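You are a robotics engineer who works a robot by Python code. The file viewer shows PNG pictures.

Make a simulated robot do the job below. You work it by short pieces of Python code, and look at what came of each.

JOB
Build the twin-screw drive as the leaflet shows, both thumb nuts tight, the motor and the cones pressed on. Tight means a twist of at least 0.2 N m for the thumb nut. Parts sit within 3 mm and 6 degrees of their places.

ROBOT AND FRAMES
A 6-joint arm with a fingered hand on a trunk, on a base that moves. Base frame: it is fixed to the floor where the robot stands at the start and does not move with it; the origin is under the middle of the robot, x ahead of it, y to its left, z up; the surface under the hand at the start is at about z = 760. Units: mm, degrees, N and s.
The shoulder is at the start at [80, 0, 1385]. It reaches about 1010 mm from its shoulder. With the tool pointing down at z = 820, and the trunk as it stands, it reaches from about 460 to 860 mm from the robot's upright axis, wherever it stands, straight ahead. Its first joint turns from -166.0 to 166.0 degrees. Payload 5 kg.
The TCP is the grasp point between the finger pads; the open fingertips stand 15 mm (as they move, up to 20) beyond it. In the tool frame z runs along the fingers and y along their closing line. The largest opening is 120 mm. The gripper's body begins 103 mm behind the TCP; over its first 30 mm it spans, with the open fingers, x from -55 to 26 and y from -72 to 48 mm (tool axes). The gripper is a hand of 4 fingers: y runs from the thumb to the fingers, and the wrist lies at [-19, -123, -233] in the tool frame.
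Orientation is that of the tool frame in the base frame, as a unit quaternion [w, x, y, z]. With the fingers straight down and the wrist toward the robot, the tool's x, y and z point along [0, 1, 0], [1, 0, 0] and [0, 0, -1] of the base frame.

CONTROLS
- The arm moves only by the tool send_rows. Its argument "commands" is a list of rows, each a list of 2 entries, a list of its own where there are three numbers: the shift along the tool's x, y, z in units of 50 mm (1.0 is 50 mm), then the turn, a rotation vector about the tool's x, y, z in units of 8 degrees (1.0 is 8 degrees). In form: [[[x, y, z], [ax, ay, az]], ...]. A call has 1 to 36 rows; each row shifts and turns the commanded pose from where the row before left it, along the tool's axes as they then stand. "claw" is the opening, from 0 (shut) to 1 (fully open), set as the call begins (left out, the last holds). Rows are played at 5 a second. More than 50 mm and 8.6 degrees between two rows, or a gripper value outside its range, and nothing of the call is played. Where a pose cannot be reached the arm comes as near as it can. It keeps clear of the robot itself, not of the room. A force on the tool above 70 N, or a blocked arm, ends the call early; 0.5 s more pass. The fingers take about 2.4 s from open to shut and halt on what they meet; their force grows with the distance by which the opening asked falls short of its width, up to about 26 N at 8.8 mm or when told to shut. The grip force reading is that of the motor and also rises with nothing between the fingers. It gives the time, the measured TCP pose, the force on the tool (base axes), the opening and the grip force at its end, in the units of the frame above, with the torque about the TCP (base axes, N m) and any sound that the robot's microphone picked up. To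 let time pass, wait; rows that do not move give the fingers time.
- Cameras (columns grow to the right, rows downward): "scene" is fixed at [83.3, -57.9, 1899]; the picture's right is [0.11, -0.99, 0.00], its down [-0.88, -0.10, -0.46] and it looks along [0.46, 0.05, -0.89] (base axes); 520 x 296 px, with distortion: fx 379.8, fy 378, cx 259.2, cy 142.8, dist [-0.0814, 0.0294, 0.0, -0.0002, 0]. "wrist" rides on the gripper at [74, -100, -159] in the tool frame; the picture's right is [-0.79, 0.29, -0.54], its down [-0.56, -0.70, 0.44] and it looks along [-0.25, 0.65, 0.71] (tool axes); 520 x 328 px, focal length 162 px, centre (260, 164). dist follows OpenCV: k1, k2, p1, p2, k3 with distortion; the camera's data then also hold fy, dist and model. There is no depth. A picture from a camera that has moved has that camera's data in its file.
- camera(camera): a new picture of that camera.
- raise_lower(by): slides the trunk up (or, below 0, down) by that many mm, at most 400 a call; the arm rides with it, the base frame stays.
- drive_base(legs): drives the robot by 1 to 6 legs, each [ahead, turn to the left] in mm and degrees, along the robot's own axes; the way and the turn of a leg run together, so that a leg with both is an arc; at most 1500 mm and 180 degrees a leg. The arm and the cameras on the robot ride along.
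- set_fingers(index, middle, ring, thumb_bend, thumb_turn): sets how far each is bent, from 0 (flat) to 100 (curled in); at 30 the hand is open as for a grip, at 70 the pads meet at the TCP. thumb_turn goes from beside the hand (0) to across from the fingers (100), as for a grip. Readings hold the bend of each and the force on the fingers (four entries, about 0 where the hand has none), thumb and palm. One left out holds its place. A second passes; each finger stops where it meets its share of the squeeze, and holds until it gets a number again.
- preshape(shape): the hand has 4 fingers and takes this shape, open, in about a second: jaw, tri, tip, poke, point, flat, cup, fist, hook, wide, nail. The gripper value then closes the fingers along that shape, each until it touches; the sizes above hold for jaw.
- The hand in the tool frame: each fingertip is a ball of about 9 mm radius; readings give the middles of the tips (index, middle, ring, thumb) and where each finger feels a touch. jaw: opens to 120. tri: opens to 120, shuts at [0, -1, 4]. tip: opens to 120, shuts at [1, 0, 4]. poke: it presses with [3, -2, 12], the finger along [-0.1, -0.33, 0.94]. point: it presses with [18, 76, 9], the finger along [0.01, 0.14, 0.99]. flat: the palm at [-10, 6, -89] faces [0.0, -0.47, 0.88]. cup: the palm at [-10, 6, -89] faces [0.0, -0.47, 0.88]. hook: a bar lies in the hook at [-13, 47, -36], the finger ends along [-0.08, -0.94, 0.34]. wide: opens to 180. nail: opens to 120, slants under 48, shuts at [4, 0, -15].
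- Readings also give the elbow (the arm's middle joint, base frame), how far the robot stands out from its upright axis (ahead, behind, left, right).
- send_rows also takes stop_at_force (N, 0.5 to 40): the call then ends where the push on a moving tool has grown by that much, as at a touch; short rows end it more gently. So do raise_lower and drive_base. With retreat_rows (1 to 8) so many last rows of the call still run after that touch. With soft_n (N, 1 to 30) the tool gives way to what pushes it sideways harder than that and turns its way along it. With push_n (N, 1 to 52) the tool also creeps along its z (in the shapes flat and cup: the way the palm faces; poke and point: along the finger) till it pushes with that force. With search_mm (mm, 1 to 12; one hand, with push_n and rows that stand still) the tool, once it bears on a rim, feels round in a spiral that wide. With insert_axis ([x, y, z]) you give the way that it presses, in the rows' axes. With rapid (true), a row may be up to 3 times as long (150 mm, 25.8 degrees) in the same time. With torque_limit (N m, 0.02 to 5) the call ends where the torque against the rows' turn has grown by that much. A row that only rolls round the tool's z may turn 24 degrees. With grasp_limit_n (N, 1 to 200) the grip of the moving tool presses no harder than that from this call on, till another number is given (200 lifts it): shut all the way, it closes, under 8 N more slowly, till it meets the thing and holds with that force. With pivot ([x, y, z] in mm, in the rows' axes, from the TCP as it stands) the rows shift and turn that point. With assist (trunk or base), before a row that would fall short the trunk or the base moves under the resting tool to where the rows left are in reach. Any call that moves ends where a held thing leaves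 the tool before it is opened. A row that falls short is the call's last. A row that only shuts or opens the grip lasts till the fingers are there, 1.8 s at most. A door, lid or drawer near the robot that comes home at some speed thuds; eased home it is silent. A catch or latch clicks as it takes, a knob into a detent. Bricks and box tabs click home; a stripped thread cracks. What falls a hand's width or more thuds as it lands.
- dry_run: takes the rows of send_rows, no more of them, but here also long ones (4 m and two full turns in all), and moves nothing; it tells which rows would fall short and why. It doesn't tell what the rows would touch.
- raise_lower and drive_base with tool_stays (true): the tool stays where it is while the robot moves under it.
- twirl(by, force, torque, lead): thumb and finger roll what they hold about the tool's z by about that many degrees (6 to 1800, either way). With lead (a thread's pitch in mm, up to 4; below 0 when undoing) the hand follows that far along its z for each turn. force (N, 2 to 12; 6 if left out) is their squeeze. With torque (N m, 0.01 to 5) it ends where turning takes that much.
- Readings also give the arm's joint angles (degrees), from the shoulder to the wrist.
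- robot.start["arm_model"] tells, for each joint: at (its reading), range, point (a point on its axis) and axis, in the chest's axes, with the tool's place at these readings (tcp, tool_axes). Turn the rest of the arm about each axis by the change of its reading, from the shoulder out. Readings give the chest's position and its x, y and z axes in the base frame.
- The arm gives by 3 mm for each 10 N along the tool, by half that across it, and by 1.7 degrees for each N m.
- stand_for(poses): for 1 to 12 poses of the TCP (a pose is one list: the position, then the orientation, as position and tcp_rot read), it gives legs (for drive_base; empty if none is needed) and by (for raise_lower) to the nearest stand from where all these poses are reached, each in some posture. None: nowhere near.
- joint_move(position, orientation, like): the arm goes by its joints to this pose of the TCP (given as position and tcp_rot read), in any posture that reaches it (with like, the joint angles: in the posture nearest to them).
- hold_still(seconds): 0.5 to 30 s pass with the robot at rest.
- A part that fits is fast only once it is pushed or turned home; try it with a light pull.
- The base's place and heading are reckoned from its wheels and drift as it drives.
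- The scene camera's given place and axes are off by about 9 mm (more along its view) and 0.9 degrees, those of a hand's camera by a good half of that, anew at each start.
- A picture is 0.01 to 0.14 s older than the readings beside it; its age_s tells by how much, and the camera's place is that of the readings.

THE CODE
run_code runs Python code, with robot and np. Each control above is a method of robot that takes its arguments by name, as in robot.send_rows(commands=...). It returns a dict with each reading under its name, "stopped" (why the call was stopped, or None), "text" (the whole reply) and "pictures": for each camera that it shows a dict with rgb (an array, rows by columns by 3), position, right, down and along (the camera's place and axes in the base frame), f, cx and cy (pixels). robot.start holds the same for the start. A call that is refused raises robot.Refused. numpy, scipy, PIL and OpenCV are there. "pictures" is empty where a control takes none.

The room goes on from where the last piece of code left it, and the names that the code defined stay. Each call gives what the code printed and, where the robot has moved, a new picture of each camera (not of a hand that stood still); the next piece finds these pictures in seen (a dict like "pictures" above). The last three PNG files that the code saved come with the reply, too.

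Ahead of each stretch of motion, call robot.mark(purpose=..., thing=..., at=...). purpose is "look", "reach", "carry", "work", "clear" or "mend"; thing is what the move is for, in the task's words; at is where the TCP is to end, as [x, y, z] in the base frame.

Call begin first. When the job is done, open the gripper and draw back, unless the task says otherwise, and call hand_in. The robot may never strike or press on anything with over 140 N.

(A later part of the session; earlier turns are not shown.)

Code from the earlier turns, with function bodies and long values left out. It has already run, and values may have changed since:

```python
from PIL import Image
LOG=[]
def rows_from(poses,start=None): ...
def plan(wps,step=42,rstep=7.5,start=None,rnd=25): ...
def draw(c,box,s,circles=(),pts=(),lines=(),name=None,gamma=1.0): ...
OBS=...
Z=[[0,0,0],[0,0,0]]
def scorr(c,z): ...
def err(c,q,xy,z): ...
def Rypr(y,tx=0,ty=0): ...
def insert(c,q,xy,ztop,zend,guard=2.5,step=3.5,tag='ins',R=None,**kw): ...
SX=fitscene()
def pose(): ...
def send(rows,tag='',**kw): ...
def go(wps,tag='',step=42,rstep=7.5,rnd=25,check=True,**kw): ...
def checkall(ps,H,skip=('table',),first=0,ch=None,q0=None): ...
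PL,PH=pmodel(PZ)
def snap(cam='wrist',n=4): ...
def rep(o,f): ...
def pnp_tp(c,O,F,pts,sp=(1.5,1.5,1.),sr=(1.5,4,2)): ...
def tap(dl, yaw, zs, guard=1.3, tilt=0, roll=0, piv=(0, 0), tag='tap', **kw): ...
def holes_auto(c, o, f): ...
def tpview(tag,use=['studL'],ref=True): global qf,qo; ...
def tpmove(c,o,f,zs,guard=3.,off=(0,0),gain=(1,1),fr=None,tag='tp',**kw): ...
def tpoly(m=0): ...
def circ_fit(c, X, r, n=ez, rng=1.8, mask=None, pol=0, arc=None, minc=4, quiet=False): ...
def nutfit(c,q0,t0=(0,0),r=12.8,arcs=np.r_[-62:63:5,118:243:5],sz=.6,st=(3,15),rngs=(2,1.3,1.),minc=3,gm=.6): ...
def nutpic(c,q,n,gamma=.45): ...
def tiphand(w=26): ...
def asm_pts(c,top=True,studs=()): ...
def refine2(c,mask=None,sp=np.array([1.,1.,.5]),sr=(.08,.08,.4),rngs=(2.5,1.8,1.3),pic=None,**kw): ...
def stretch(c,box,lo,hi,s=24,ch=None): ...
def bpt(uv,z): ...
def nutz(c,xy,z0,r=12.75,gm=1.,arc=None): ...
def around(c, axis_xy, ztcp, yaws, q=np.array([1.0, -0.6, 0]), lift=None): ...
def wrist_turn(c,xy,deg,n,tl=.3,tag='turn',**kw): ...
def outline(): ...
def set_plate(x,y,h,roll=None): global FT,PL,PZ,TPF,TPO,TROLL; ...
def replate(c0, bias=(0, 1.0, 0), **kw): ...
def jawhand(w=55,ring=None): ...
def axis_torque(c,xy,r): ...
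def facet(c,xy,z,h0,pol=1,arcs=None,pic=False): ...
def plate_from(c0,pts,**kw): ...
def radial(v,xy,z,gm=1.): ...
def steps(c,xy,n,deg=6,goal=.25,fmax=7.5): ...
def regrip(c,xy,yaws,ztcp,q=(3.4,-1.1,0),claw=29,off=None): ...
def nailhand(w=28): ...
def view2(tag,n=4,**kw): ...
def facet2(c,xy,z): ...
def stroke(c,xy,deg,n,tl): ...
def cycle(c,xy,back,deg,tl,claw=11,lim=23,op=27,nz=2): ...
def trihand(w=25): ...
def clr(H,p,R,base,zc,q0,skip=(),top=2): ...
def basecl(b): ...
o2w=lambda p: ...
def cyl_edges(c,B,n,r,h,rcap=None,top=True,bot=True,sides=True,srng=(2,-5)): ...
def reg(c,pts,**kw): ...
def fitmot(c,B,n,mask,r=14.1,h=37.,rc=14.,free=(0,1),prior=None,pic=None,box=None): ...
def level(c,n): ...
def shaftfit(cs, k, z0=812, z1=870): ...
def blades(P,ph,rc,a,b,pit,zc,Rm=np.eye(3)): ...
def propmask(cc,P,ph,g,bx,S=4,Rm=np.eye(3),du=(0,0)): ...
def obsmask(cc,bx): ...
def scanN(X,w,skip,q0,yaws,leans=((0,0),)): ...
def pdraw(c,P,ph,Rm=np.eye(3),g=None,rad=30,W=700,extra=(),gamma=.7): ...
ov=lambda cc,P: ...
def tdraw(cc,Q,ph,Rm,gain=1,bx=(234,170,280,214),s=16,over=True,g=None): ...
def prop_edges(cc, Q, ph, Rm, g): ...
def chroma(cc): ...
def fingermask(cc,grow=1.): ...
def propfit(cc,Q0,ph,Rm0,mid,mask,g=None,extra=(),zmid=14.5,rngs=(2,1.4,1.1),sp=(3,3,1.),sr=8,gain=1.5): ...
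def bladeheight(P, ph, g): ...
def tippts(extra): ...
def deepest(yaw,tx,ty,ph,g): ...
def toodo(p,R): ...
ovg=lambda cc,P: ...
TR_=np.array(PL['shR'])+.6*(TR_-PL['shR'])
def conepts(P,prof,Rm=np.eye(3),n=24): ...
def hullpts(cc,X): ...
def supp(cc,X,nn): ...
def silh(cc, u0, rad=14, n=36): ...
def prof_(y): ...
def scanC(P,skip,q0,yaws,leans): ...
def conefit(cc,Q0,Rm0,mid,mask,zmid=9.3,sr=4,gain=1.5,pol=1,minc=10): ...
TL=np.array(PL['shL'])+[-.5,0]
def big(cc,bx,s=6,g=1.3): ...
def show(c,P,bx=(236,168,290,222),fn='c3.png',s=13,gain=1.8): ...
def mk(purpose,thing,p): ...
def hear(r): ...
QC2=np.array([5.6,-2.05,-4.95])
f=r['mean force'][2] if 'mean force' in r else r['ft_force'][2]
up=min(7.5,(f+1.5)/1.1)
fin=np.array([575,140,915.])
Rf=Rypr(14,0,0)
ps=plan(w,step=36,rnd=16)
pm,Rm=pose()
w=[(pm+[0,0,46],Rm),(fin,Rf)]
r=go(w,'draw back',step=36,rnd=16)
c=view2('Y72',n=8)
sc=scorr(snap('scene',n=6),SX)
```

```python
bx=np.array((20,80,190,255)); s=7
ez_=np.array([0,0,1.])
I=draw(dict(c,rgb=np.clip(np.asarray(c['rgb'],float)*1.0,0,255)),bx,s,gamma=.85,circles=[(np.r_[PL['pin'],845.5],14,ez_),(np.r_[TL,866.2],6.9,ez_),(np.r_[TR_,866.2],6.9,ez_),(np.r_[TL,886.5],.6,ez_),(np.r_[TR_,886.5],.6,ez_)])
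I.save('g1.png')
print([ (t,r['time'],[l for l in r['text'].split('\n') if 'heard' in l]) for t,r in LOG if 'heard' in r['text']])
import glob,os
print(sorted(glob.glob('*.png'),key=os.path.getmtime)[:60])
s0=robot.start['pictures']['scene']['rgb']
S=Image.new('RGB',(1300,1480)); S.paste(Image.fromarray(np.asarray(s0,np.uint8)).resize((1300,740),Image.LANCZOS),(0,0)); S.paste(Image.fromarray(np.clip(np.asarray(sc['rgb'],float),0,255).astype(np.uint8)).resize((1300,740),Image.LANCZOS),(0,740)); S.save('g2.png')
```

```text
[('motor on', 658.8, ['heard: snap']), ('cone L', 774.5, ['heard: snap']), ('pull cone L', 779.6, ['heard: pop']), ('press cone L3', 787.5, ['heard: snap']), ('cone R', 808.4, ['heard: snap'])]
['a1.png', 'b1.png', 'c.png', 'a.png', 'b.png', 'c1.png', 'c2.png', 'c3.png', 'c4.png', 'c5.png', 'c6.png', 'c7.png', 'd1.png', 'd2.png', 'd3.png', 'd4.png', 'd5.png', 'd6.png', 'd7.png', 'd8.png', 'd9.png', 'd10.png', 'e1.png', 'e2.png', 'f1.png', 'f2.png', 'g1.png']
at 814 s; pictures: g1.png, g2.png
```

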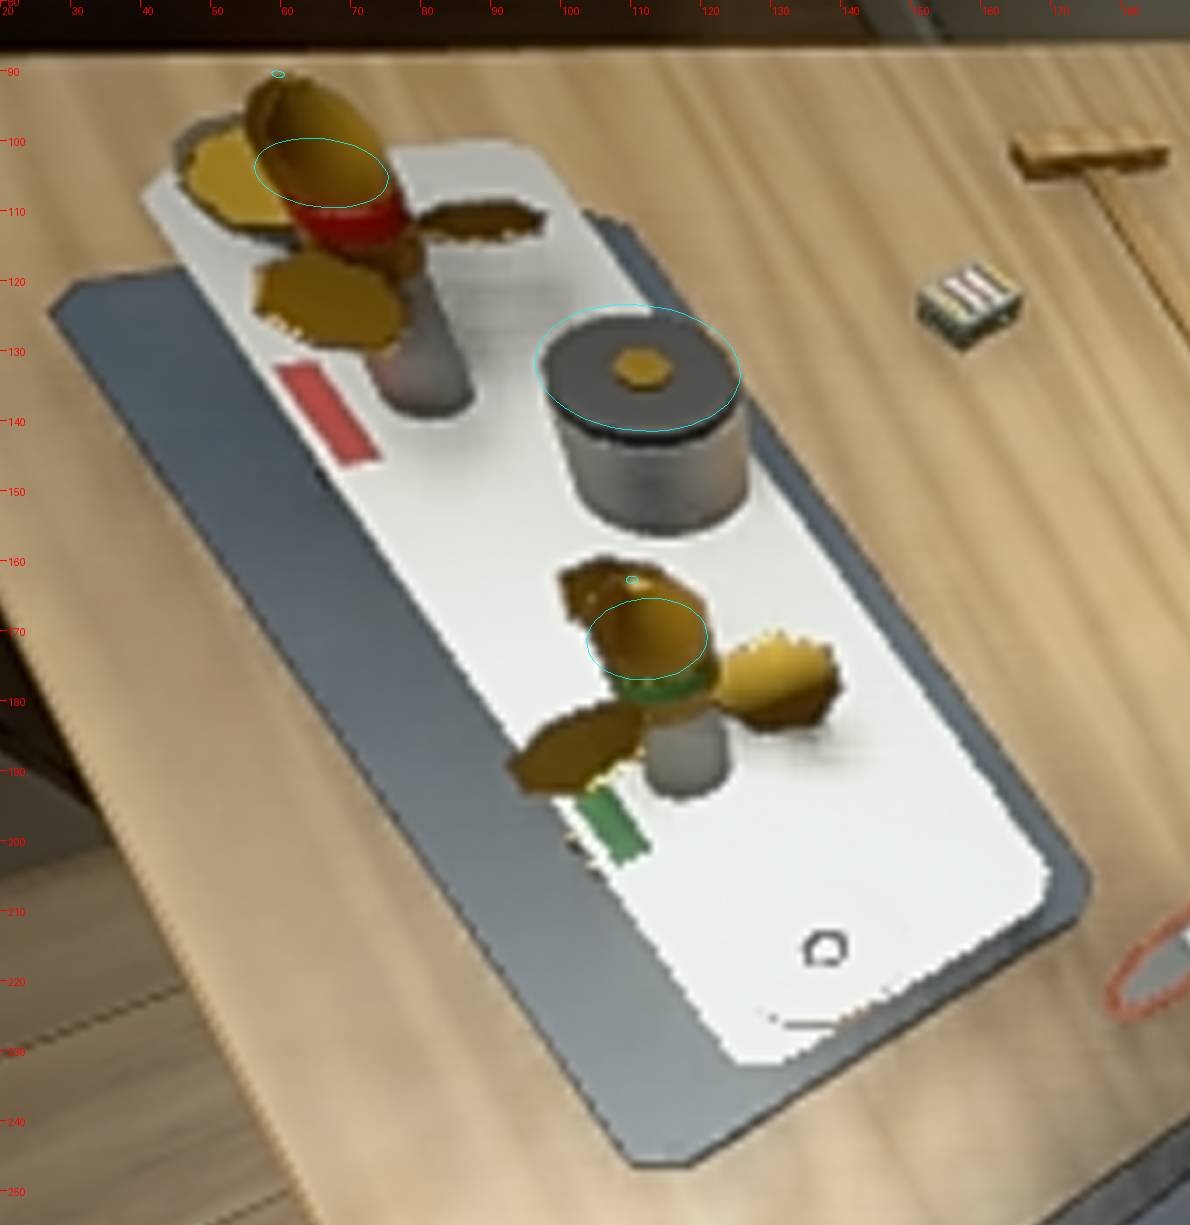

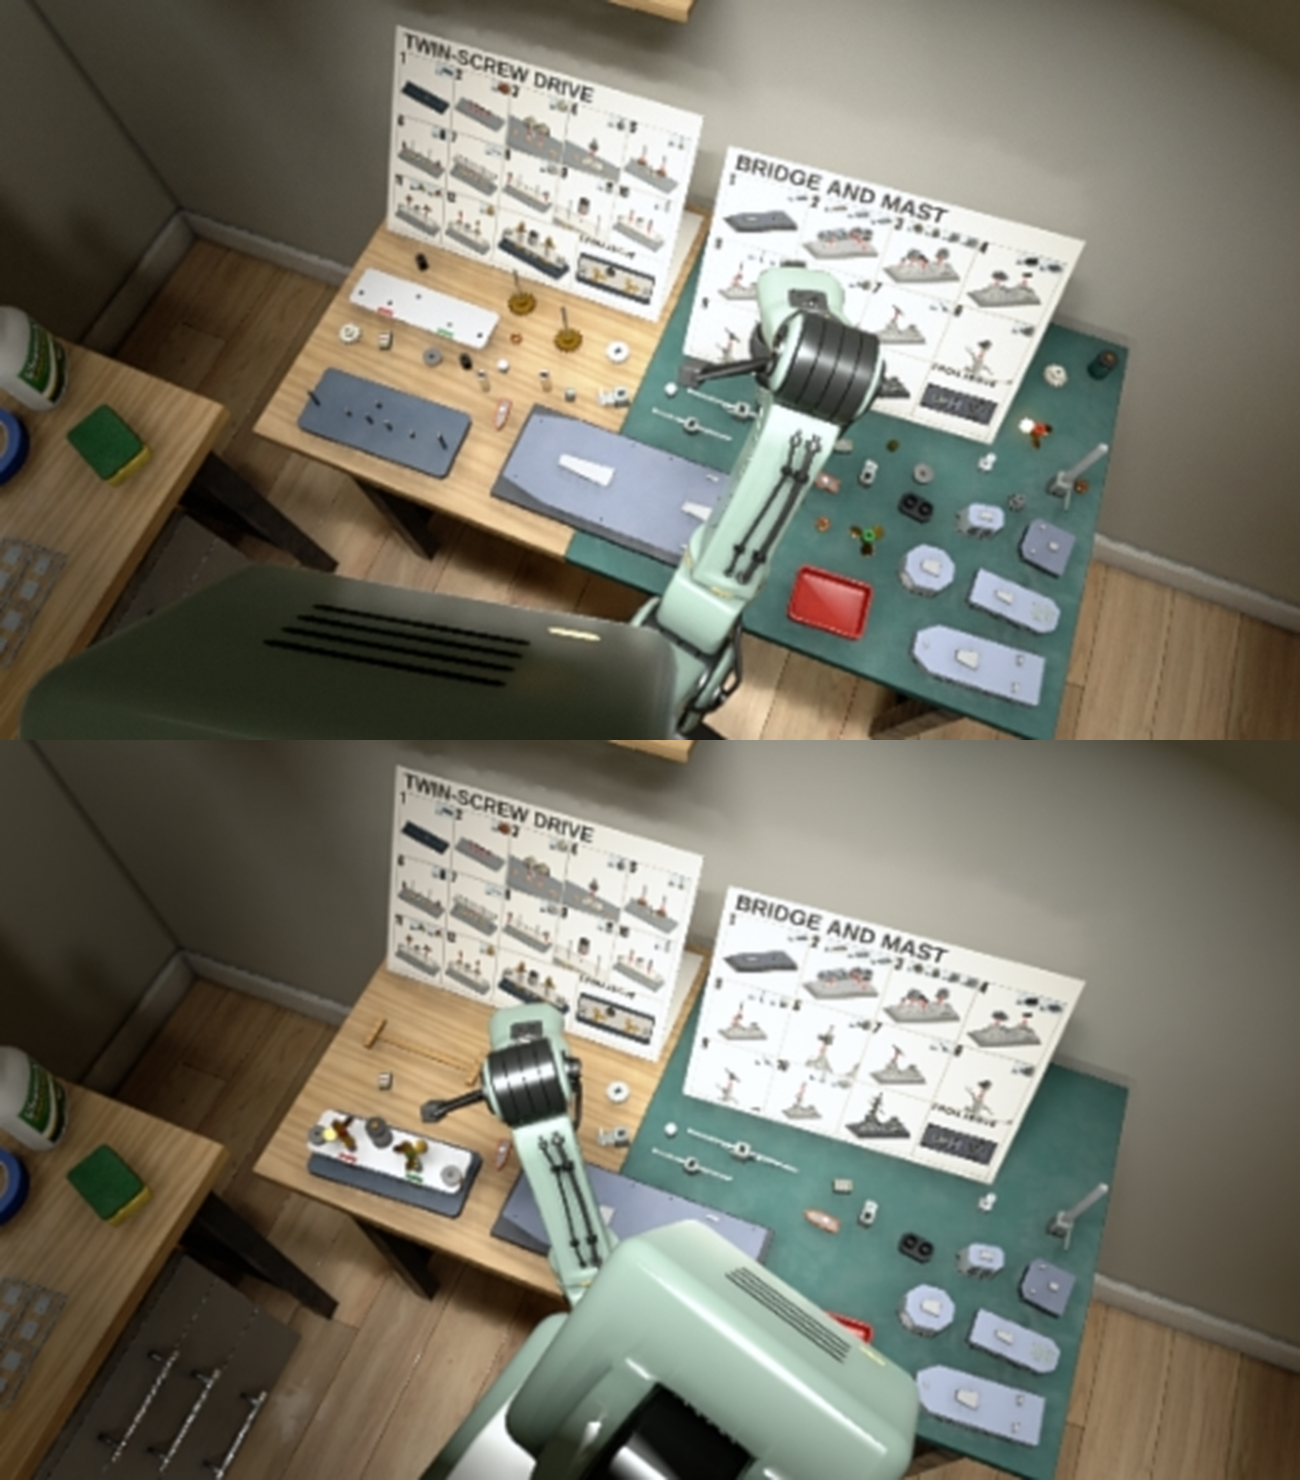

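Request:
hand_in()

```text
Handed in.
```

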